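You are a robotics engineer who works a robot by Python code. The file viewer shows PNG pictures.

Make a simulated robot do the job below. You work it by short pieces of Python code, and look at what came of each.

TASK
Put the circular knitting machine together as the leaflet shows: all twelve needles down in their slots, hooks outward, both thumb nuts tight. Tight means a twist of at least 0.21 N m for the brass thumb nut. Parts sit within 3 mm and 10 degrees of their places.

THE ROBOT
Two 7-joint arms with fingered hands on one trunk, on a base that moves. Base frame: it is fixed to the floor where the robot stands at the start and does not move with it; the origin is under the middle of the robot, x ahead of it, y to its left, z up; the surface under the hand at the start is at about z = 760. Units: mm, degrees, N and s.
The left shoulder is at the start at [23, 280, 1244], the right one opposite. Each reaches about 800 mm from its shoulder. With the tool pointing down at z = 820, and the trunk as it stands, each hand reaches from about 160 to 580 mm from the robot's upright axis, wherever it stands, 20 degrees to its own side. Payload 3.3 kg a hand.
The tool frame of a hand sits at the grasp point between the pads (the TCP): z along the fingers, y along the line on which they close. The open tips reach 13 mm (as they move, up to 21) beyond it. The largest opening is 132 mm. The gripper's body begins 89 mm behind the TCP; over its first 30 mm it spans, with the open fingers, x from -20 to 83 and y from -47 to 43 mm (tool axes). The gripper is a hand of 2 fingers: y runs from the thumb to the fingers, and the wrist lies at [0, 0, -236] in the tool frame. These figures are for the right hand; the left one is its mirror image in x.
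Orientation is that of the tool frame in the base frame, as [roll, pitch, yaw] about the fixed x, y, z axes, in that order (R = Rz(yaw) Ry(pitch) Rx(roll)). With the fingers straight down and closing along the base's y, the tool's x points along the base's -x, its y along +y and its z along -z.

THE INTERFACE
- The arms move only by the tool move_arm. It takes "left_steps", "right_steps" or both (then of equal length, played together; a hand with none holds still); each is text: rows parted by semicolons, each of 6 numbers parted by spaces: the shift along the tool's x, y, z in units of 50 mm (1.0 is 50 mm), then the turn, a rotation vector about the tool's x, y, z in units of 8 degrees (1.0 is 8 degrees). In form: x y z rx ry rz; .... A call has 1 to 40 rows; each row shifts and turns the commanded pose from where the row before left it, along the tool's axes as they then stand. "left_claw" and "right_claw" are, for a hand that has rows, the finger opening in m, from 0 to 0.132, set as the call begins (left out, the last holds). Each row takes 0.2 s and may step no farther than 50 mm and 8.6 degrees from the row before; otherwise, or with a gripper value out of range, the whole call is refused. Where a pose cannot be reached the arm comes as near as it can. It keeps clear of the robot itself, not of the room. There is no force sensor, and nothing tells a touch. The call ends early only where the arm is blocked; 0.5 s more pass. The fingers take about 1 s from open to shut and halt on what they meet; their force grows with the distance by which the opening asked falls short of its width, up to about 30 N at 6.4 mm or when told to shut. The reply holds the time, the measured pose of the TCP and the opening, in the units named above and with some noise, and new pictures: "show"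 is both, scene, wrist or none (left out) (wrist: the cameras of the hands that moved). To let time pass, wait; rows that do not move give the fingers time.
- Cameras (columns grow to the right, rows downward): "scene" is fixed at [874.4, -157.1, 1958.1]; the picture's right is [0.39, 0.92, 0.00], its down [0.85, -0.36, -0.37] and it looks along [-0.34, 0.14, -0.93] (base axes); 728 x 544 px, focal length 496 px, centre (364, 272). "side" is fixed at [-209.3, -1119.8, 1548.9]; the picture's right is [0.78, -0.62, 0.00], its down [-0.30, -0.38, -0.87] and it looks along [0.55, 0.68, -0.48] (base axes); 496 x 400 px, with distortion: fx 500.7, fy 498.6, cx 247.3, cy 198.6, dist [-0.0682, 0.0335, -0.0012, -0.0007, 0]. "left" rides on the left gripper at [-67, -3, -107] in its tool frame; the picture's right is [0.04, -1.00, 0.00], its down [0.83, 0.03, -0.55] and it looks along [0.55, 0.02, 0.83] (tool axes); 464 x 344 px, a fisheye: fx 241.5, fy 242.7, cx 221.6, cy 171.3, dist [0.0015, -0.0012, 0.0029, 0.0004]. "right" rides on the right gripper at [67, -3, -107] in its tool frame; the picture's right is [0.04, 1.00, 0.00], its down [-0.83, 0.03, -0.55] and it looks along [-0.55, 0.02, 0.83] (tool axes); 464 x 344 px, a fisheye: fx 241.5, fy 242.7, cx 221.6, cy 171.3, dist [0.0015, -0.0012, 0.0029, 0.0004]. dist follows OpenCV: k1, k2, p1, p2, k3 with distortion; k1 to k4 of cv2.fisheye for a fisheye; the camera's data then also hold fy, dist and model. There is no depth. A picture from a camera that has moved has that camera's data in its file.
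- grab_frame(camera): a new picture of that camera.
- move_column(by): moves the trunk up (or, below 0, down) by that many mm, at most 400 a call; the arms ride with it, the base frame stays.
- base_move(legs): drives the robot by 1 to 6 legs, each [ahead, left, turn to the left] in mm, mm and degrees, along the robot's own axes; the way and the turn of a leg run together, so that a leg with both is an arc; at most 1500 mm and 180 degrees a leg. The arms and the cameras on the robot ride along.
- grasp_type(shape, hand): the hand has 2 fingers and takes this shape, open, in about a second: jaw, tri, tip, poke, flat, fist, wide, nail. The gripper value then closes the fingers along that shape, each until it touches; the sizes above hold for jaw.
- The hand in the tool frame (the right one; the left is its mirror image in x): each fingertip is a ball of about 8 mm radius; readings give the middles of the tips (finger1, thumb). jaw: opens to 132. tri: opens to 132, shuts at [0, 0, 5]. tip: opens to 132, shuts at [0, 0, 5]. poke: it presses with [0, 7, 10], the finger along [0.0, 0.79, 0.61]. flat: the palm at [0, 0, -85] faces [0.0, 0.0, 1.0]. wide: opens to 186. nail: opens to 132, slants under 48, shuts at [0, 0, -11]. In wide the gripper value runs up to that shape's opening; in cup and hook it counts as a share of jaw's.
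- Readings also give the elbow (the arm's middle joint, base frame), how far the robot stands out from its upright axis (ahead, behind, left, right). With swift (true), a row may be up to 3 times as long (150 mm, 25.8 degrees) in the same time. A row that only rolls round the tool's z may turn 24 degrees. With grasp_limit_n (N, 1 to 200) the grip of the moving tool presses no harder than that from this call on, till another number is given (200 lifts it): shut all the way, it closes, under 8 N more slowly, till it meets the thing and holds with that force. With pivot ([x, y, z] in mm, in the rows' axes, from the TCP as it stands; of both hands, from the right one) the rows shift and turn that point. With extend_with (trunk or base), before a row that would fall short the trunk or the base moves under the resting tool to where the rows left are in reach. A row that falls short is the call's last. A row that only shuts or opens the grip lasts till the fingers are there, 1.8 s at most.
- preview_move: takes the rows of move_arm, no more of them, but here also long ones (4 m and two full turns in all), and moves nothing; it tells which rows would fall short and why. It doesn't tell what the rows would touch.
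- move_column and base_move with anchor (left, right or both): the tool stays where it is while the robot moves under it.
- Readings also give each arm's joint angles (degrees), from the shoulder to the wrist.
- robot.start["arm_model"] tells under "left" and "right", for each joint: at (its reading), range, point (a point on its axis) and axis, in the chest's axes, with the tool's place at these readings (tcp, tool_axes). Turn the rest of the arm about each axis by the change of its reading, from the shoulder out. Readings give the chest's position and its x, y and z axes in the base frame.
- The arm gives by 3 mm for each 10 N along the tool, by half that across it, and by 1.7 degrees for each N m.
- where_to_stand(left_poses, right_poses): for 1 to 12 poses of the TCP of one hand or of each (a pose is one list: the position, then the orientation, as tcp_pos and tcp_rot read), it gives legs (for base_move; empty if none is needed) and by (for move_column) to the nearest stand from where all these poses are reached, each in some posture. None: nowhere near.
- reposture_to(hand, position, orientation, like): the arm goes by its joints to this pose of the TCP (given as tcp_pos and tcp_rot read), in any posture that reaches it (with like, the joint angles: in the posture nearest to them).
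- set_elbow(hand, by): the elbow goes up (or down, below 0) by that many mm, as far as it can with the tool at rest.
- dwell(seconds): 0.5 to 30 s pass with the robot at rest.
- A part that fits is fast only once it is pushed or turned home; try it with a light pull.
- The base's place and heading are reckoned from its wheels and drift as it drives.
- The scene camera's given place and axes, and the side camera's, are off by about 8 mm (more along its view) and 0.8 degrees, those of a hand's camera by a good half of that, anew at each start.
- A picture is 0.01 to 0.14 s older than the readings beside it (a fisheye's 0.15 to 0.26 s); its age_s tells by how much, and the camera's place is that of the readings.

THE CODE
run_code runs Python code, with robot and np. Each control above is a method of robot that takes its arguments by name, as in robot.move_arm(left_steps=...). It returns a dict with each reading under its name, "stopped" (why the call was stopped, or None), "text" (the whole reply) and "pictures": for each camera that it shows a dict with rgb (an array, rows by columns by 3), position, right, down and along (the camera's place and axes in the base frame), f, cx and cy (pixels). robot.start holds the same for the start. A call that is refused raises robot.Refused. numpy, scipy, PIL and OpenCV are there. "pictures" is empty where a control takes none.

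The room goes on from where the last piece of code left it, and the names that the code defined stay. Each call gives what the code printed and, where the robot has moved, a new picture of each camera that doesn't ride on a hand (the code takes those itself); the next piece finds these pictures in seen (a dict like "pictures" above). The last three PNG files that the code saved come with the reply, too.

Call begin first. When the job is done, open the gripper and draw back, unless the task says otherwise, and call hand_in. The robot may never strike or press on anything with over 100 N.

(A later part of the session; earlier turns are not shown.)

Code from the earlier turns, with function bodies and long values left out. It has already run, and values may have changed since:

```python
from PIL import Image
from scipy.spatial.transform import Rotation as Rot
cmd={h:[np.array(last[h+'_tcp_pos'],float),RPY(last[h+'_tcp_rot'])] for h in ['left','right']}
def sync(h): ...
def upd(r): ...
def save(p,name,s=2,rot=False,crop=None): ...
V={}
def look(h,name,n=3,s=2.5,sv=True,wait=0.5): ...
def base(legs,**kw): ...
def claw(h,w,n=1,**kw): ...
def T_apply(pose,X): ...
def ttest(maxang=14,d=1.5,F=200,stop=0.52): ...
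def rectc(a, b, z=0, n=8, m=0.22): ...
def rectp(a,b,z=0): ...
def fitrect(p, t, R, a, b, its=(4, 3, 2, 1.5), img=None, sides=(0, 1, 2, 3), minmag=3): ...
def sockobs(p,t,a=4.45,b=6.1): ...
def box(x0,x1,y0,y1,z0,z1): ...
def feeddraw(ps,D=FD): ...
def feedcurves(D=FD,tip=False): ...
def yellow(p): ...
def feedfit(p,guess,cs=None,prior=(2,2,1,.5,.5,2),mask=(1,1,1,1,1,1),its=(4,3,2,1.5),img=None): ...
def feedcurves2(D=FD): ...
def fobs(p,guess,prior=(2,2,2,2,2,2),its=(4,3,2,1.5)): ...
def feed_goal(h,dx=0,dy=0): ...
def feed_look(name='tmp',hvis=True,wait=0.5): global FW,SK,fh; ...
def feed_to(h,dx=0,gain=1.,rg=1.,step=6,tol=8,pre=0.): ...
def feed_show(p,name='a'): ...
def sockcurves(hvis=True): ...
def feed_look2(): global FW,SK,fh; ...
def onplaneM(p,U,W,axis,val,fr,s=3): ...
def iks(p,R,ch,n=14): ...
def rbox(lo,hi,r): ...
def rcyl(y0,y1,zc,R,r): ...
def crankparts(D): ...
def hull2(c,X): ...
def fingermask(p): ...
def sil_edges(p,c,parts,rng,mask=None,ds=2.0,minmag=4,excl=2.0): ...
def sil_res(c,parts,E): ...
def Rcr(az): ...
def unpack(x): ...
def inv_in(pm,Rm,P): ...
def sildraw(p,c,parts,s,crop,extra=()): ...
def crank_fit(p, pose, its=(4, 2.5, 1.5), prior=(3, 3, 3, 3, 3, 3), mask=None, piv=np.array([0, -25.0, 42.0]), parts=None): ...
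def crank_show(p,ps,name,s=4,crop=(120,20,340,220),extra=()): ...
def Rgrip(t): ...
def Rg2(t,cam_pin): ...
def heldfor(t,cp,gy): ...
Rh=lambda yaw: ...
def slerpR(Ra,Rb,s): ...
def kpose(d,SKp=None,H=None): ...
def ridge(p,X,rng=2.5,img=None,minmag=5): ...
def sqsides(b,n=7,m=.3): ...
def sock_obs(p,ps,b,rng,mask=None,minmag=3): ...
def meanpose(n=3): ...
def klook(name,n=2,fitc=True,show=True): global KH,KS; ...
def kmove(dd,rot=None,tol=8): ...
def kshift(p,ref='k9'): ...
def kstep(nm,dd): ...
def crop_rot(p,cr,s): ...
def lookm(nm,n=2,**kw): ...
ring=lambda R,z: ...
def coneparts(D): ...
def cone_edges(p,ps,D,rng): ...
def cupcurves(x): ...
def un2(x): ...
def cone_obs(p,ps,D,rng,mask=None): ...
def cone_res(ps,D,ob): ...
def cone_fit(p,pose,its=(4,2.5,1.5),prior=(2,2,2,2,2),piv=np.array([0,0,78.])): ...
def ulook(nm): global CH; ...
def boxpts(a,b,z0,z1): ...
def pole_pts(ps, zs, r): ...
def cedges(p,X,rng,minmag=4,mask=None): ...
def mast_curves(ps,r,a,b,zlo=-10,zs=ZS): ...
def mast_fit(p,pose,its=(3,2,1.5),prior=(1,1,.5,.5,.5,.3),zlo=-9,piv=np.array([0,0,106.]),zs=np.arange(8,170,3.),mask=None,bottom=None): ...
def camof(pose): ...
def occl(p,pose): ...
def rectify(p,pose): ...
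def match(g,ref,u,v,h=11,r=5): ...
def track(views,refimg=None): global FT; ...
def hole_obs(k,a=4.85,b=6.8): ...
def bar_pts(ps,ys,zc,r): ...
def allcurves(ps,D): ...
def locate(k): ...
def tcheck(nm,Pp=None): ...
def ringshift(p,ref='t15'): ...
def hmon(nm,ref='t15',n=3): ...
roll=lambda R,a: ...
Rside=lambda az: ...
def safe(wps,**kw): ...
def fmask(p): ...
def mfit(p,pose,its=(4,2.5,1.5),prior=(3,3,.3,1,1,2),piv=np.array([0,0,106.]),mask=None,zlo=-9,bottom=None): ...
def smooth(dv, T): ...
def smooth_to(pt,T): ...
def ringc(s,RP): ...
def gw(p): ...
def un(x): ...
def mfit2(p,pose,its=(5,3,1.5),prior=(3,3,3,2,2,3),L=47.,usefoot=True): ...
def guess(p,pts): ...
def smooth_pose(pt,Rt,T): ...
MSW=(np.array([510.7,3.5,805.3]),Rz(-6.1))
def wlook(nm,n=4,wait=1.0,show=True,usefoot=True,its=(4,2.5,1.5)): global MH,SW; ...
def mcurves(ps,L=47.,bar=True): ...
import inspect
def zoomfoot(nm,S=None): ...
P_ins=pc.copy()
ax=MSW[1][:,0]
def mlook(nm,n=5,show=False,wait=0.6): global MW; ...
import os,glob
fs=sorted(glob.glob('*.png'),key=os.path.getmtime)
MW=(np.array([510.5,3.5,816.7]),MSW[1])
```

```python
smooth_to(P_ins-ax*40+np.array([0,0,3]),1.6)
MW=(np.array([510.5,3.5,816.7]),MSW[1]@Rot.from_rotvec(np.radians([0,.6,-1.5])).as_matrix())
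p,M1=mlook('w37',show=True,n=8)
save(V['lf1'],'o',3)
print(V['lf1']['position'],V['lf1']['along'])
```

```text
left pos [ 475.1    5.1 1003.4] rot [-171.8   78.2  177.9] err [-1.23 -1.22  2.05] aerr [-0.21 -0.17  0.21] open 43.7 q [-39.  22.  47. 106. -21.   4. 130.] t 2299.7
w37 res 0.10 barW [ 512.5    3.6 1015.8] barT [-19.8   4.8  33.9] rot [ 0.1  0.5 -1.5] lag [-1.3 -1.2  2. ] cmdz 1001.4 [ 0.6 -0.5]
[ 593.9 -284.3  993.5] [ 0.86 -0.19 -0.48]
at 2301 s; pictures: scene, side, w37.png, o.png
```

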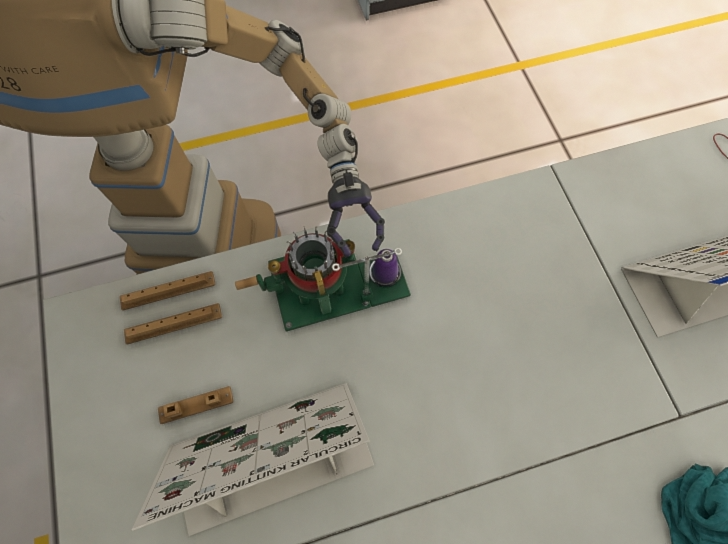

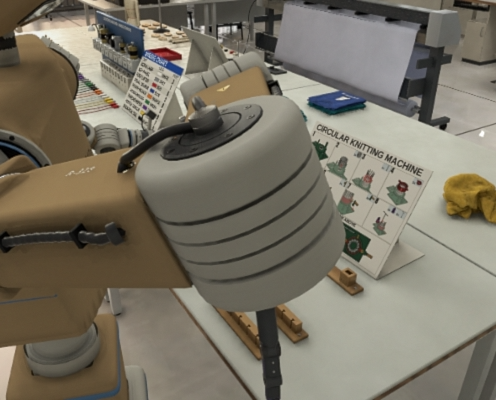

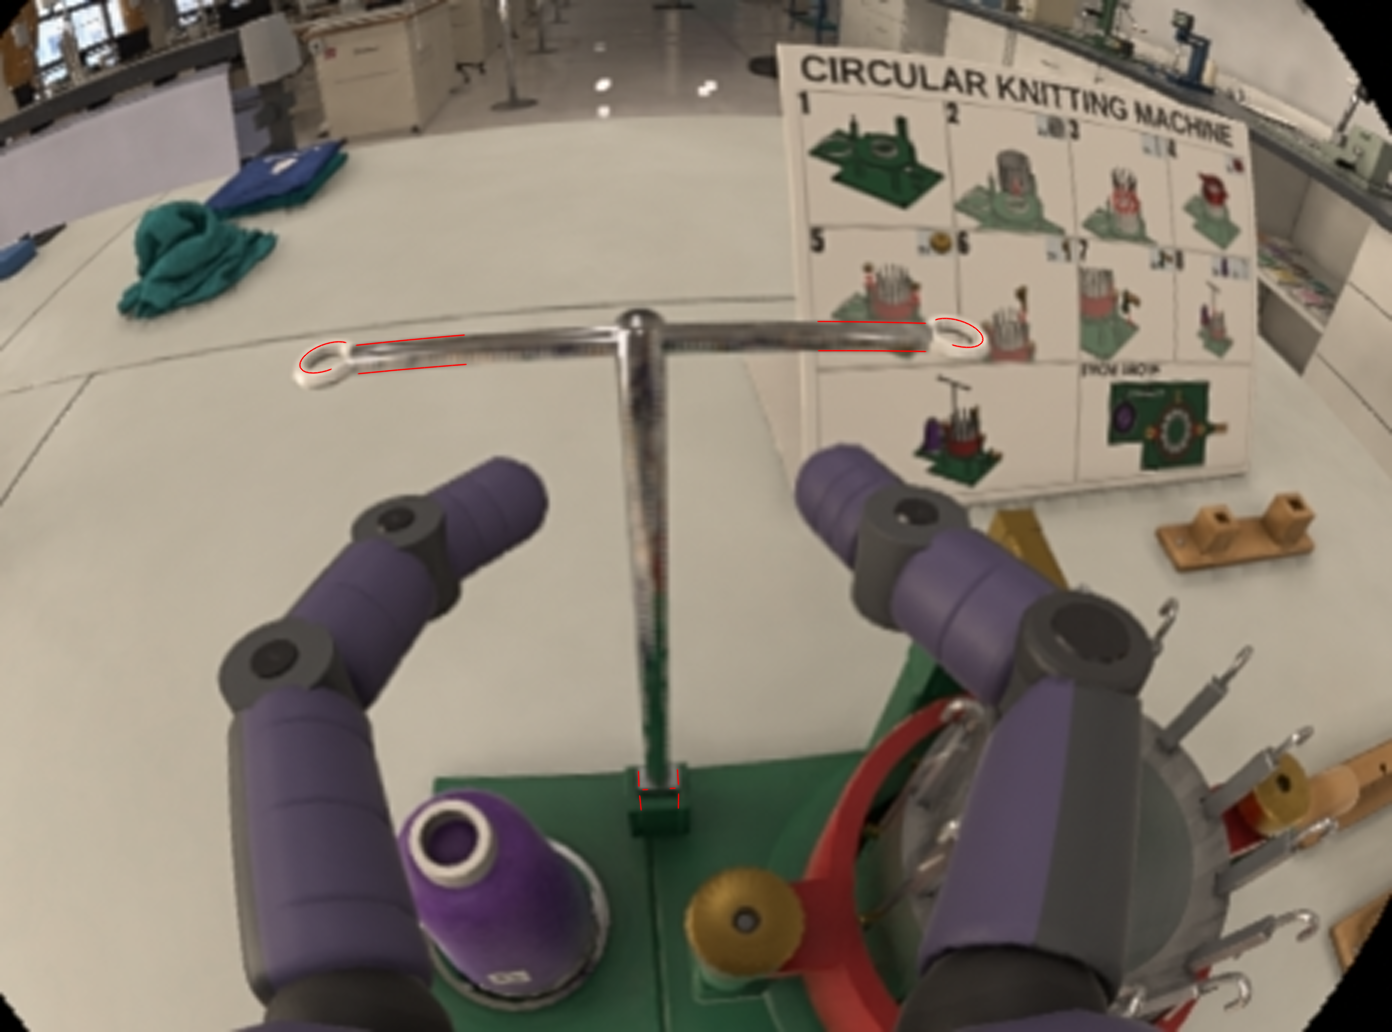

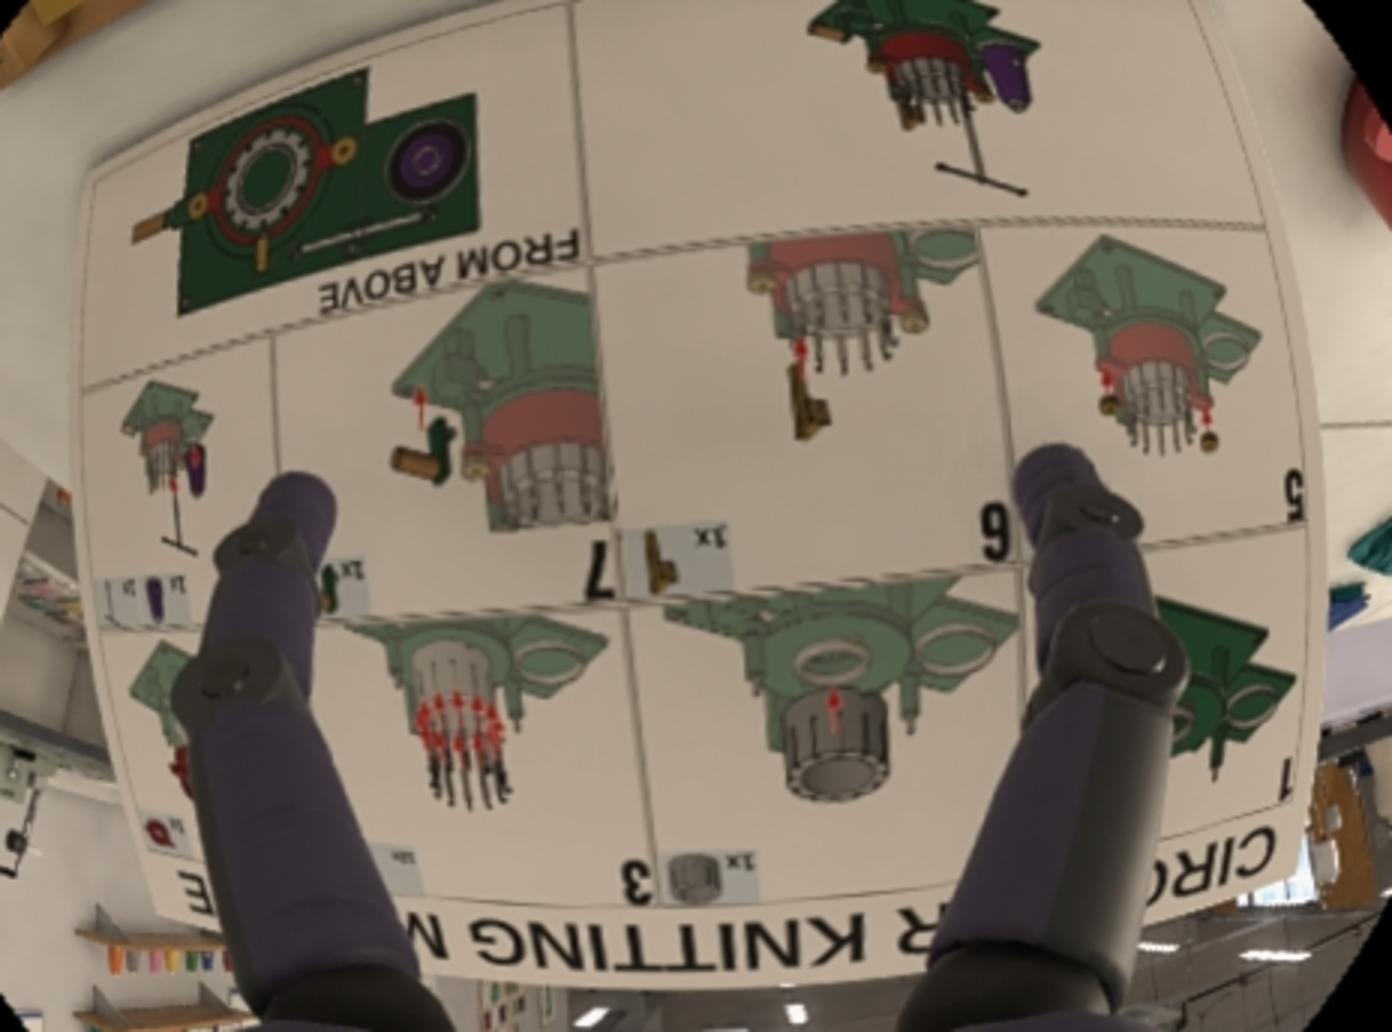

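```python
pc=cmd['left'][0].copy()
smooth_to(pc-ax*25+np.array([0,0,25]),1.4)
smooth_to(pc-ax*25+np.array([0,0,70]),1.4)
claw('left',120,4)
smooth_to(np.array([452,-90,1065.]),2.4)
p=look('left','z1',n=8,s=3)
smooth_to(np.array([410,-88,1040.]),1.6)
p=look('left','z2',n=8,s=3)
```

```text
left pos [ 449.7    6.7 1028.1] rot [-171.9   78.1  177.8] err [-1.77 -2.28  1.75] aerr [-0.18 -0.07  0.21] open 43.7 q [-45.  20.  50. 113. -21.   3. 134.] t 2302.4
left pos [ 450.     7.1 1073.3] rot [-171.7   78.1  178. ] err [-1.47 -1.88  1.95] aerr [-0.23 -0.07  0.21] open 43.7 q [-49.  23.  56. 121. -24.  -1. 142.] t 2304.3
open 121.5 [[-0.5, 68.3, 5.9], [0.0, -68.7, 4.4]]  
left pos [ 451.   -92.4 1067.5] rot [-171.8   78.2  177.8] err [-1.  -2.4  2.5] aerr [-0.21 -0.17  0.11] open 121.5 q [-40.  14.  43. 133. -20. -18. 132.] t 2308.6
left pos [ 408.4  -90.6 1042.2] rot [-172.    78.2  177.7] err [-1.6 -2.6  2.2] aerr [-0.17 -0.17  0.2 ] open 121.5 q [-46.   6.  42. 133. -19. -10. 126.] t 2311.0
at 2312 s; pictures: scene, side, z1.png, z2.png
```

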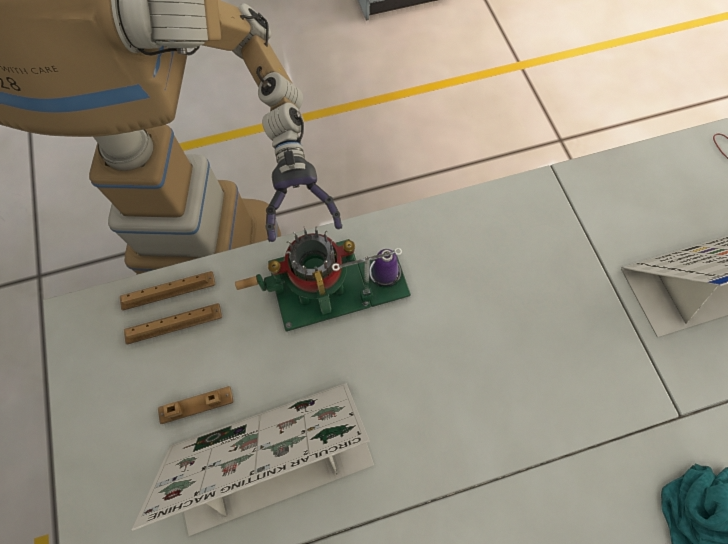

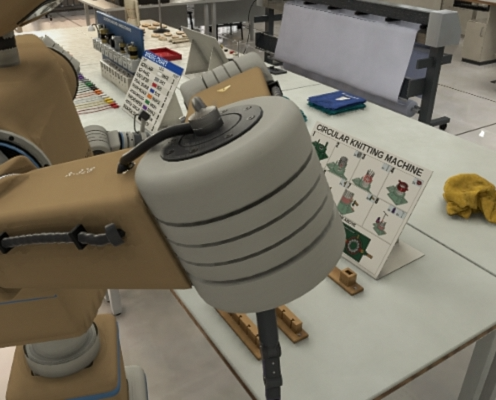

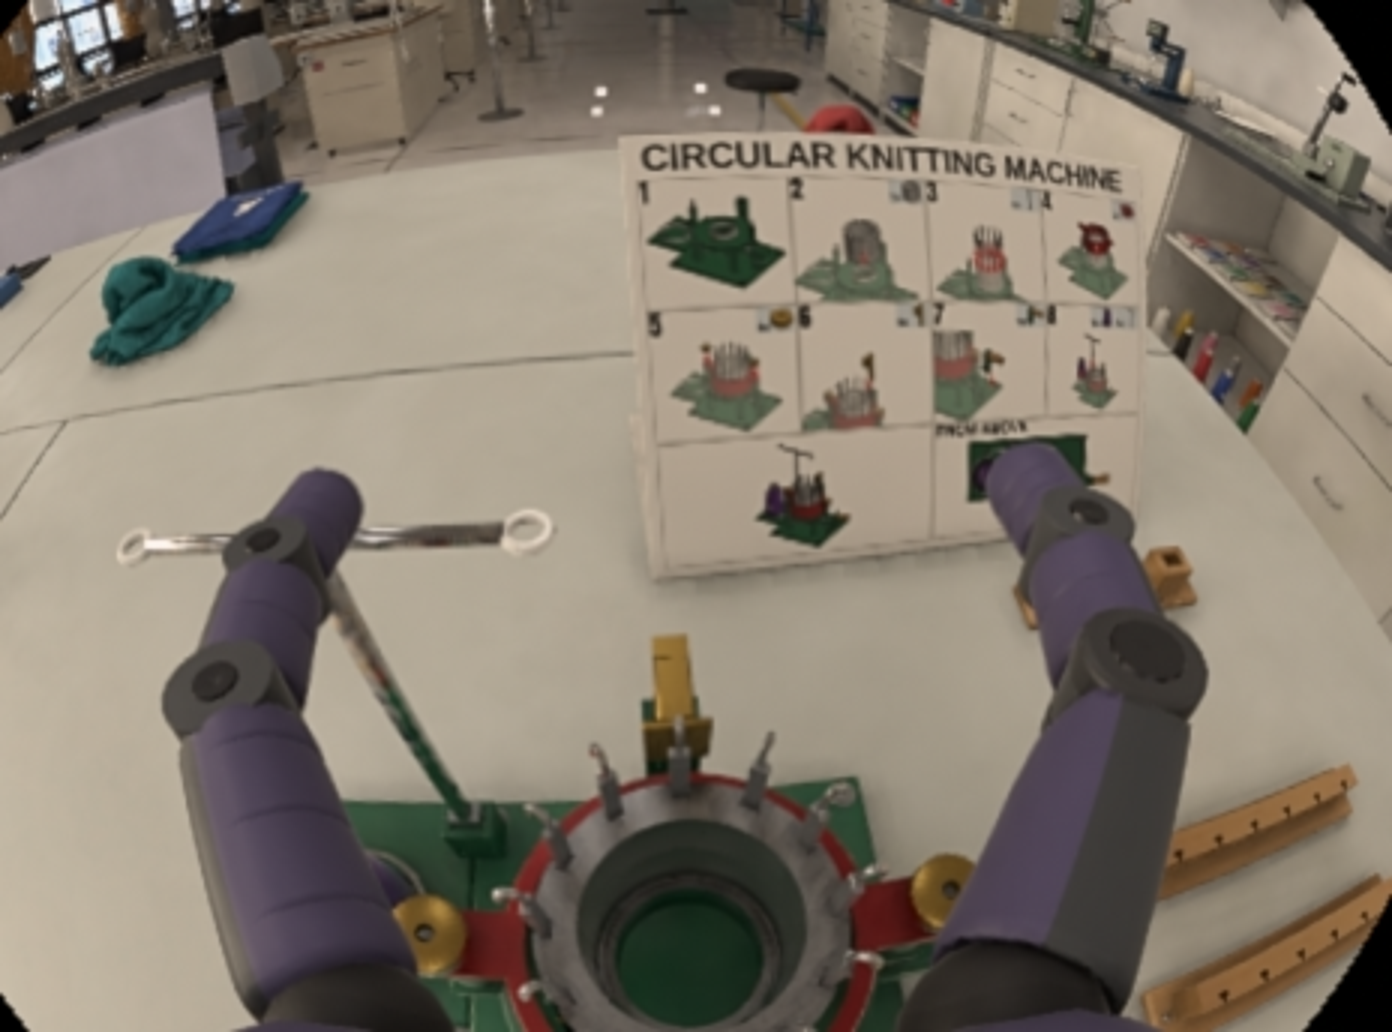

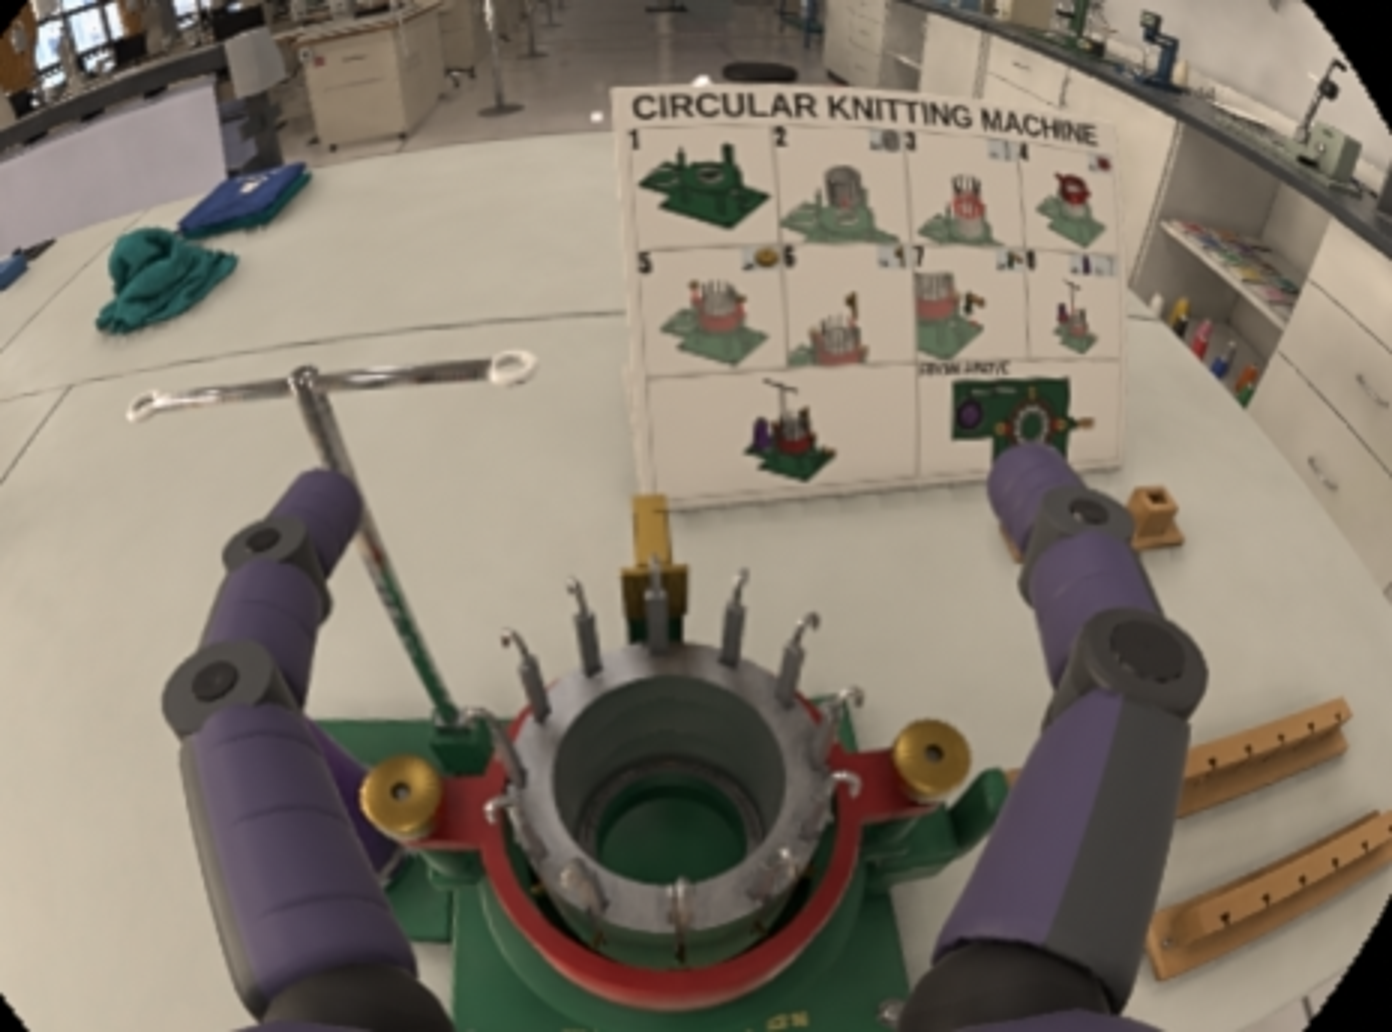

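```python
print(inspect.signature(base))
r=upd(robot.base_move(legs=[[-120,0,0]]));print(r['stopped'],r['robot x, y, heading']);
try: sync()
except TypeError: sync('left');sync('right')
print(cmd['left'][0])
smooth_to(cmd['left'][0]+np.array([20,-30,-70.]),2.0)
p=look('left','z3',n=8,s=3)
im=Image.fromarray(np.clip(p['rgb']*1.25,0,255).astype(np.uint8)).crop((110,70,350,300)).resize((1440,1380),Image.LANCZOS);im.save('z3c.png')
```

```text
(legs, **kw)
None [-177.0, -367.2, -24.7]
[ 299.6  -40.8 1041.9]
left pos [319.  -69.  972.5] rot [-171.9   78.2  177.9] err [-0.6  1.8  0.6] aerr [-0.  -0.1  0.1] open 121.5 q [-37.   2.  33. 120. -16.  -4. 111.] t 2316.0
at 2316 s; pictures: scene, side, z3.png, z3c.png
```

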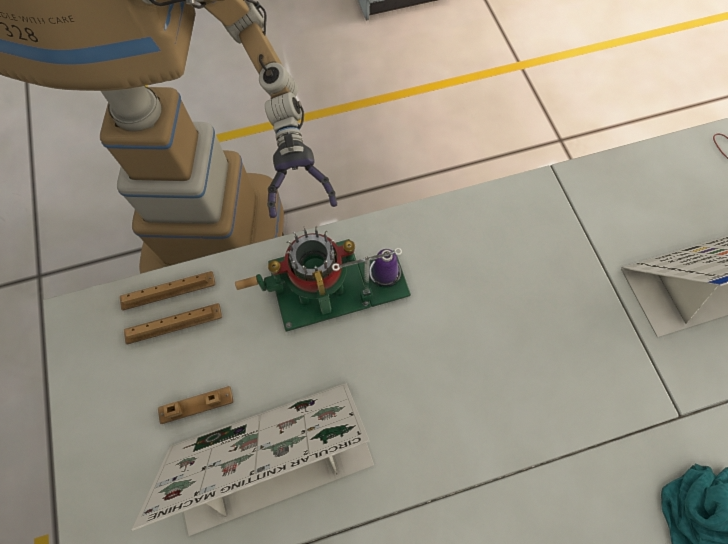

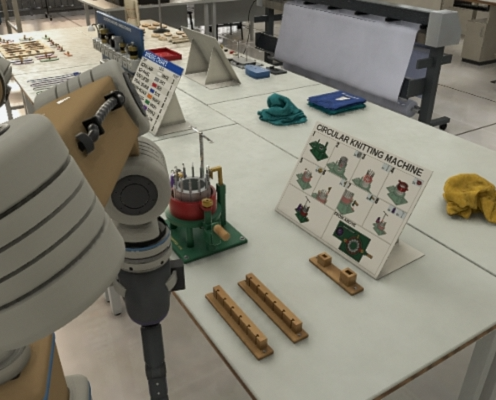

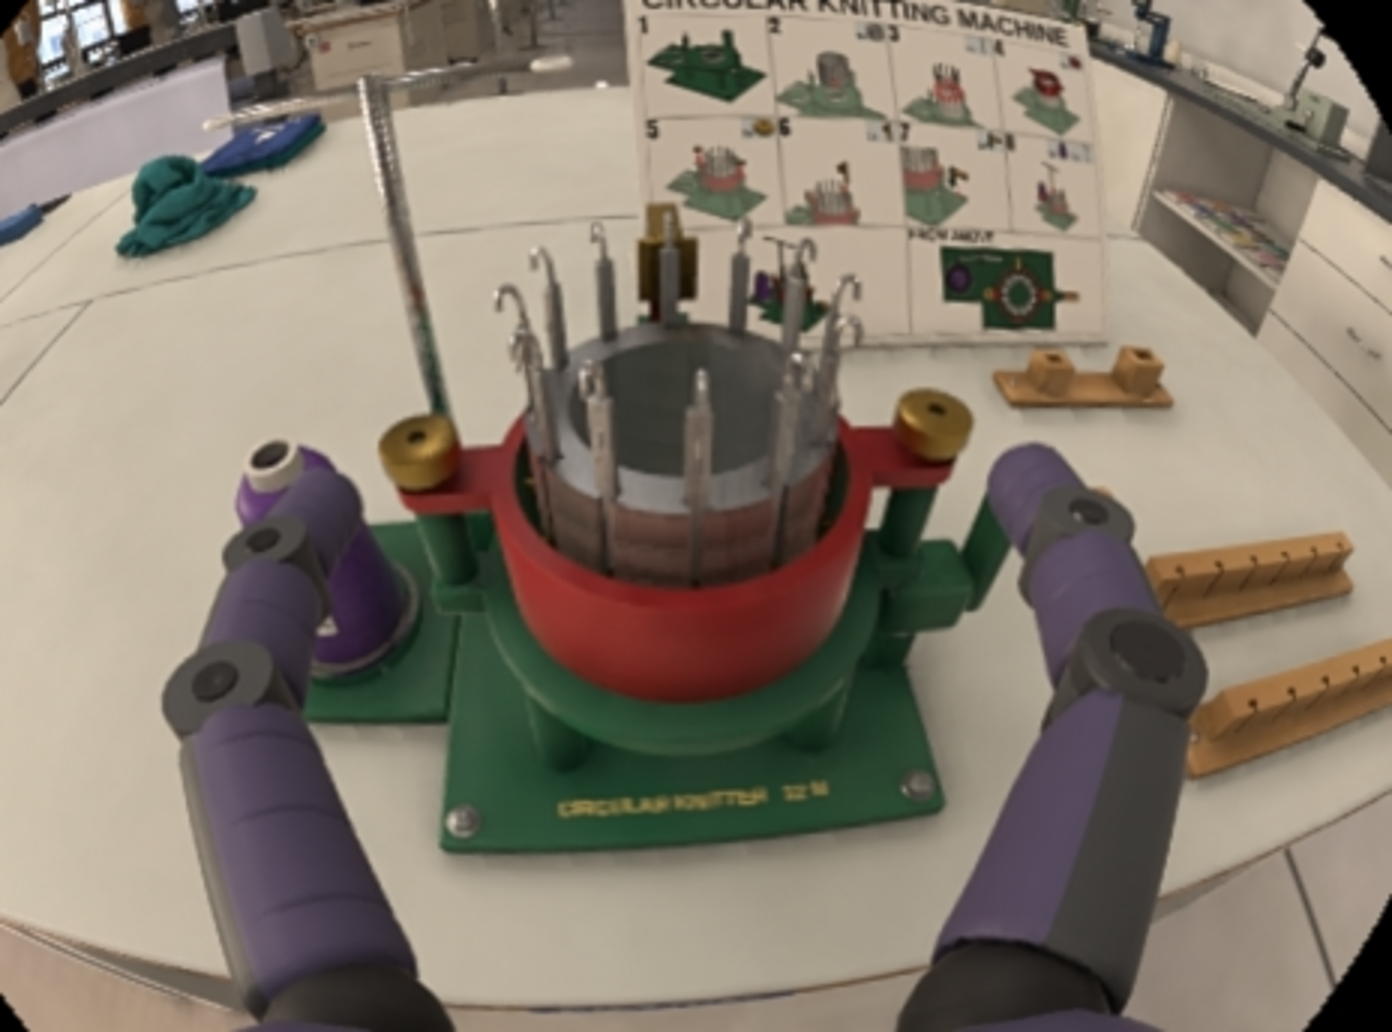

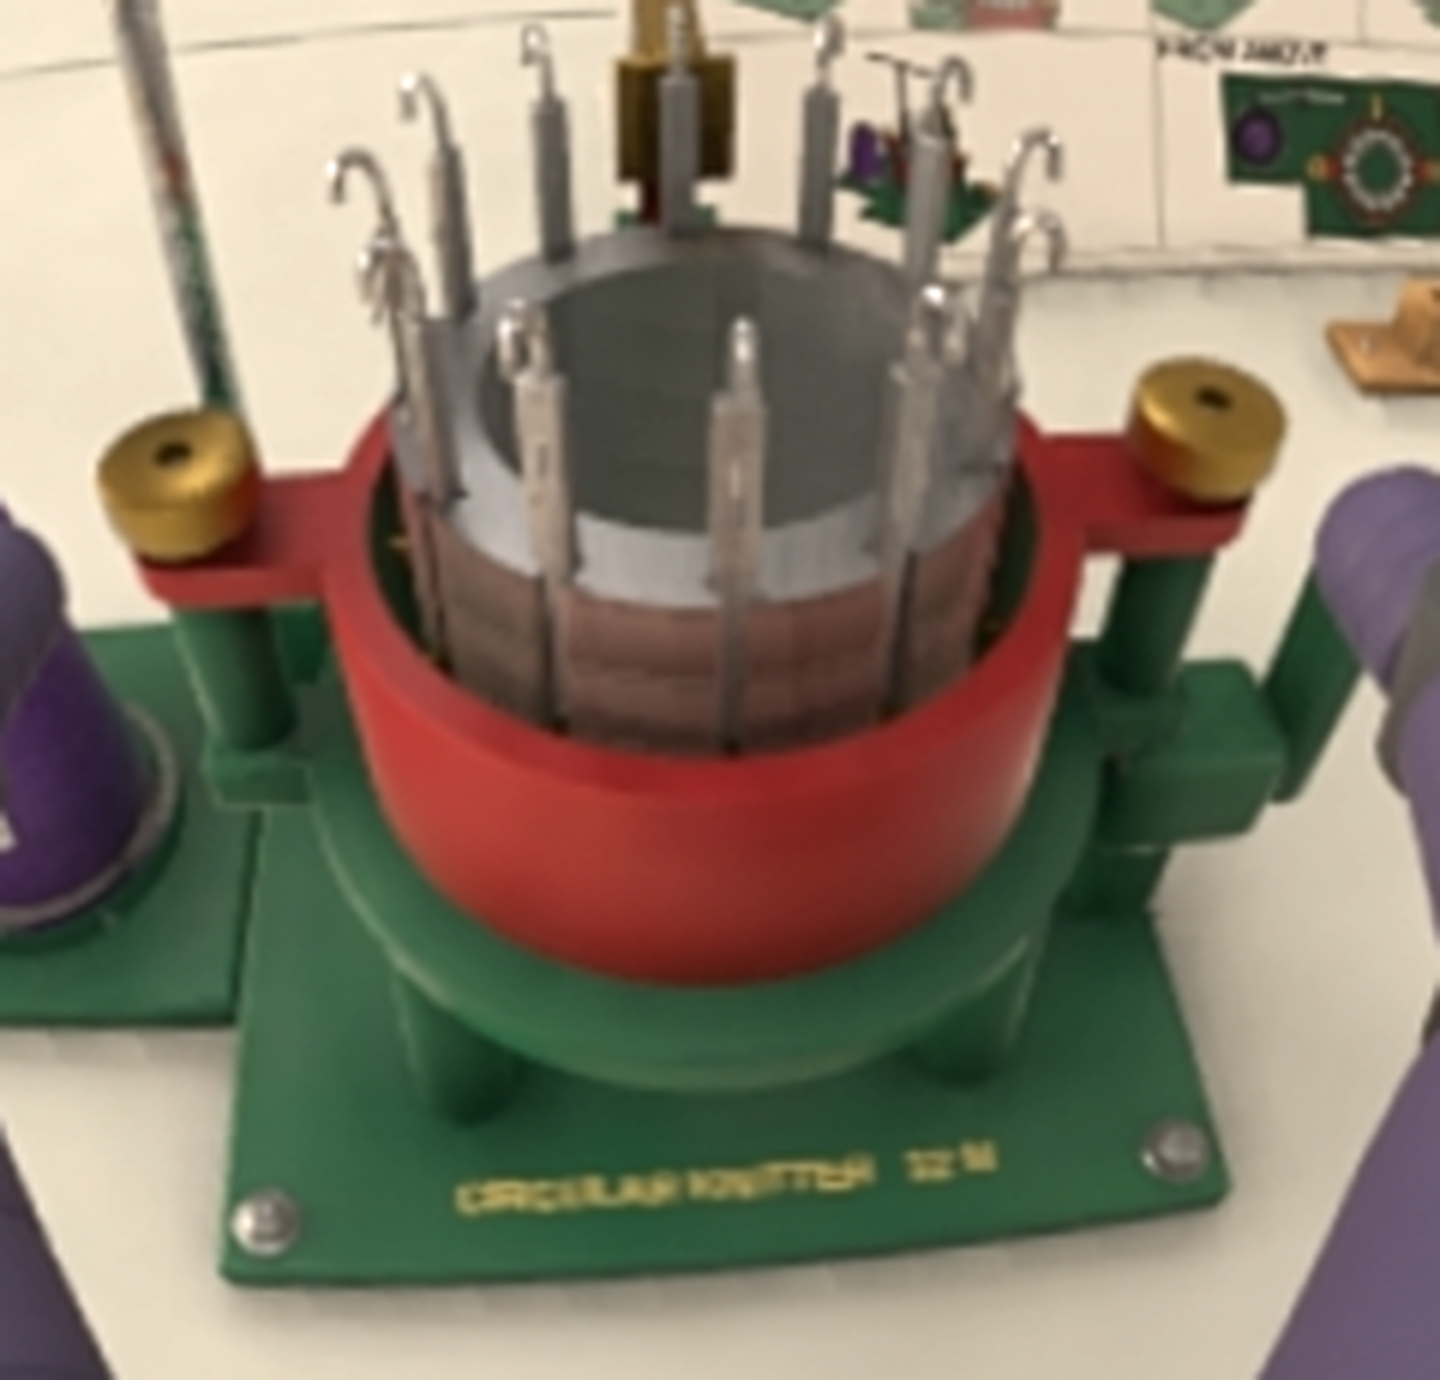

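```python
smooth_to(cmd['left'][0]+np.array([-20,20,90.]),2.0)
r=upd(robot.base_move(legs=[[-120,0,0]]));print(r['stopped'],r['robot x, y, heading'],r['left_opening'],r['right_opening'])
upd(robot.dwell(seconds=3))
for c in ('scene','side'):
    a=robot.start['pictures'][c]['rgb'];b=robot.grab_frame(camera=c)['pictures'][c]['rgb']
    im=Image.fromarray(np.hstack([a,b]));s=1.3 if c=='scene' else 1.9
    im.resize((int(im.width*s),int(im.height*s)),Image.LANCZOS).save('cmp_'+c+'.png')
p=look('left','z4',n=6,s=3)
```

```text
left pos [ 297.3  -49.5 1062. ] rot [-171.8   78.2  177.9] err [-2.3  1.3  0.1] aerr [-0.02 -0.1   0.  ] open 121.5 q [-47.   7.  42. 138. -19. -14. 128.] t 2318.8
None [-285.7, -316.2, -24.6] 121.5 131.8
at 2324 s; pictures: scene, side, cmp_scene.png, cmp_side.png, z4.png
```

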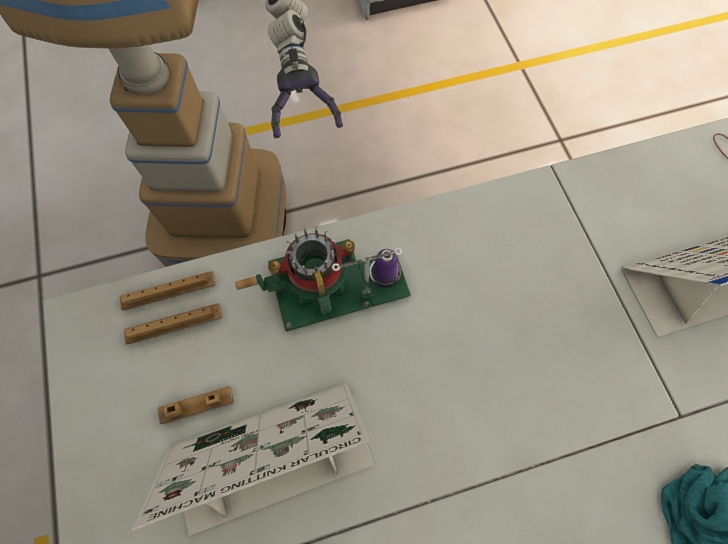

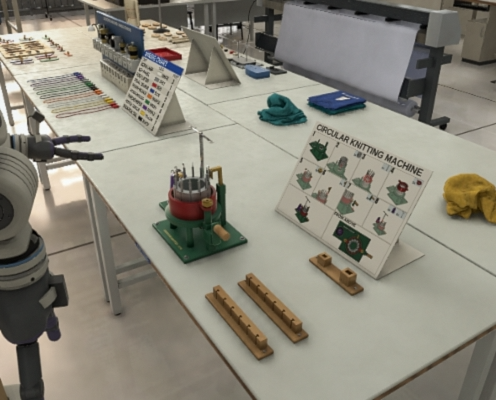

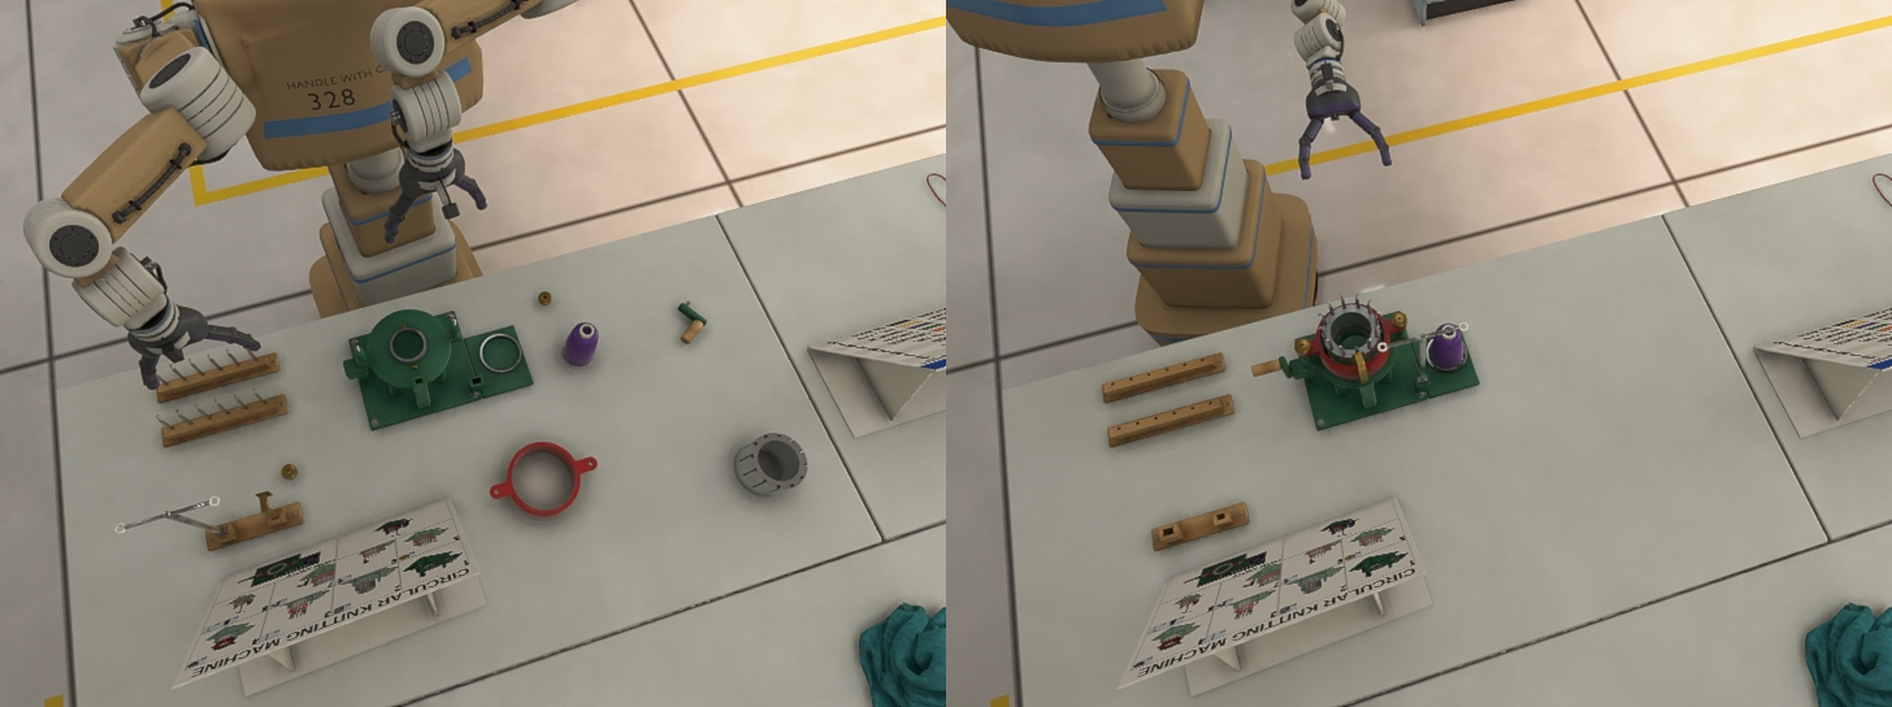

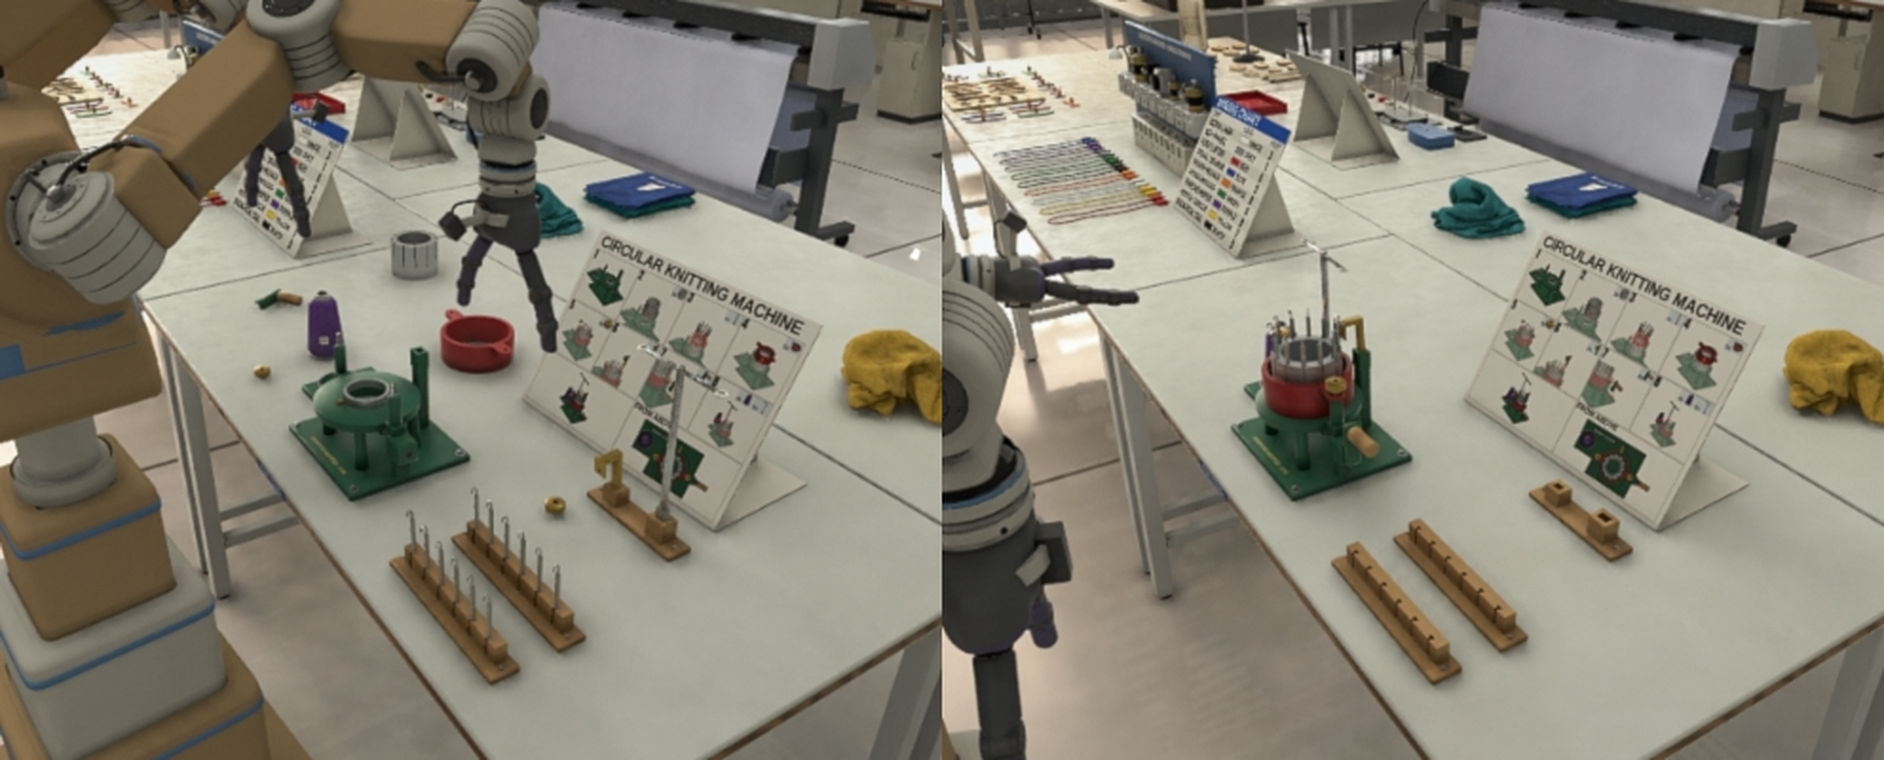

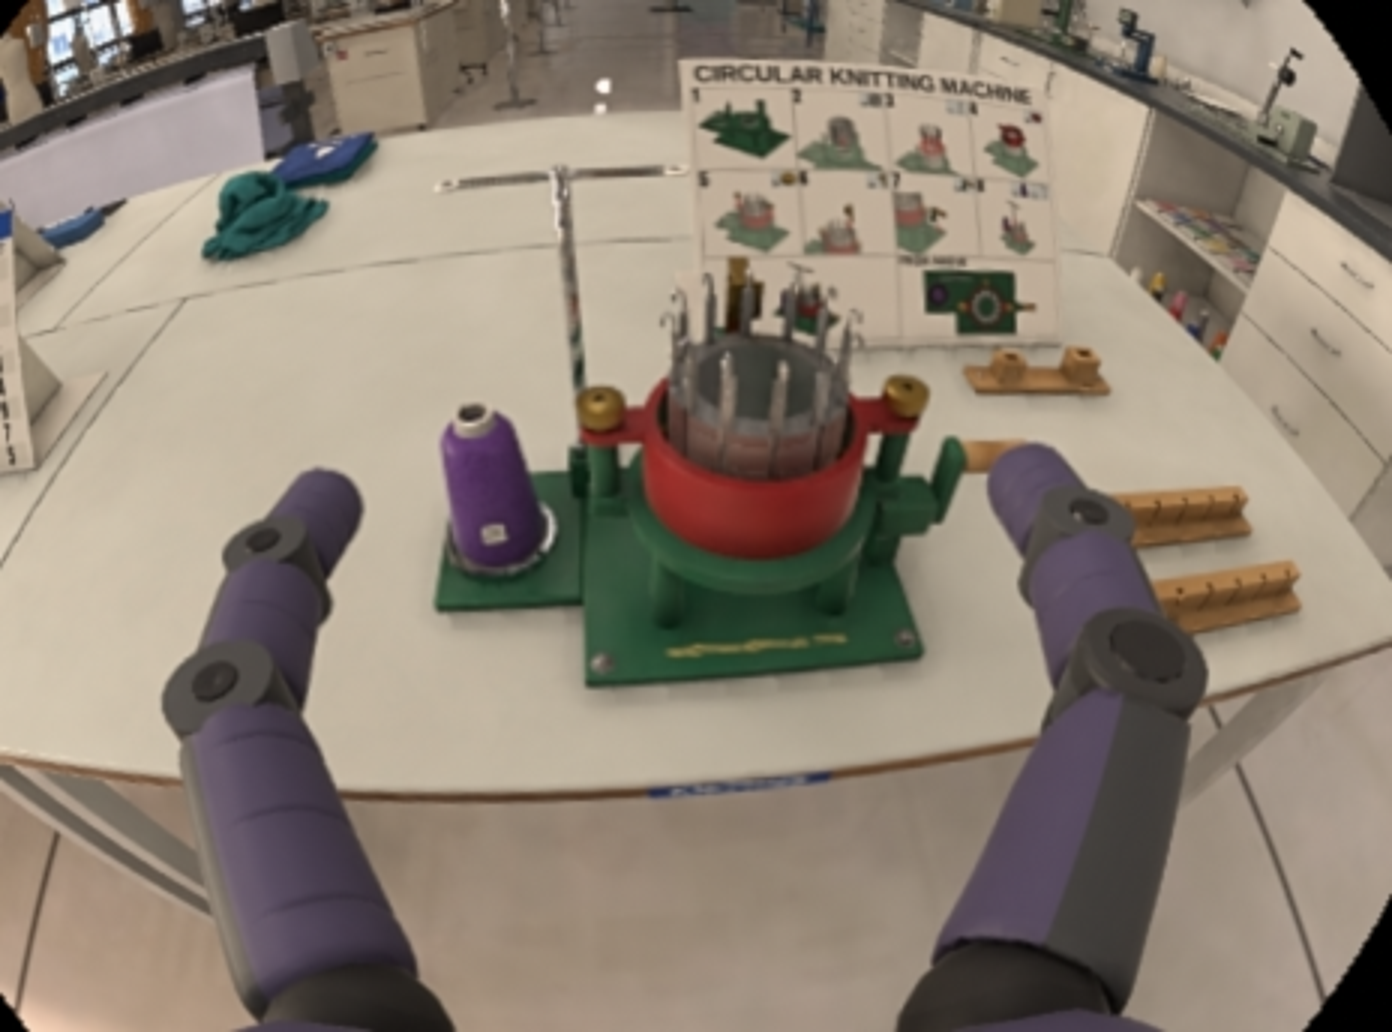

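Request:
hand_in()

```text
Handed in.
```

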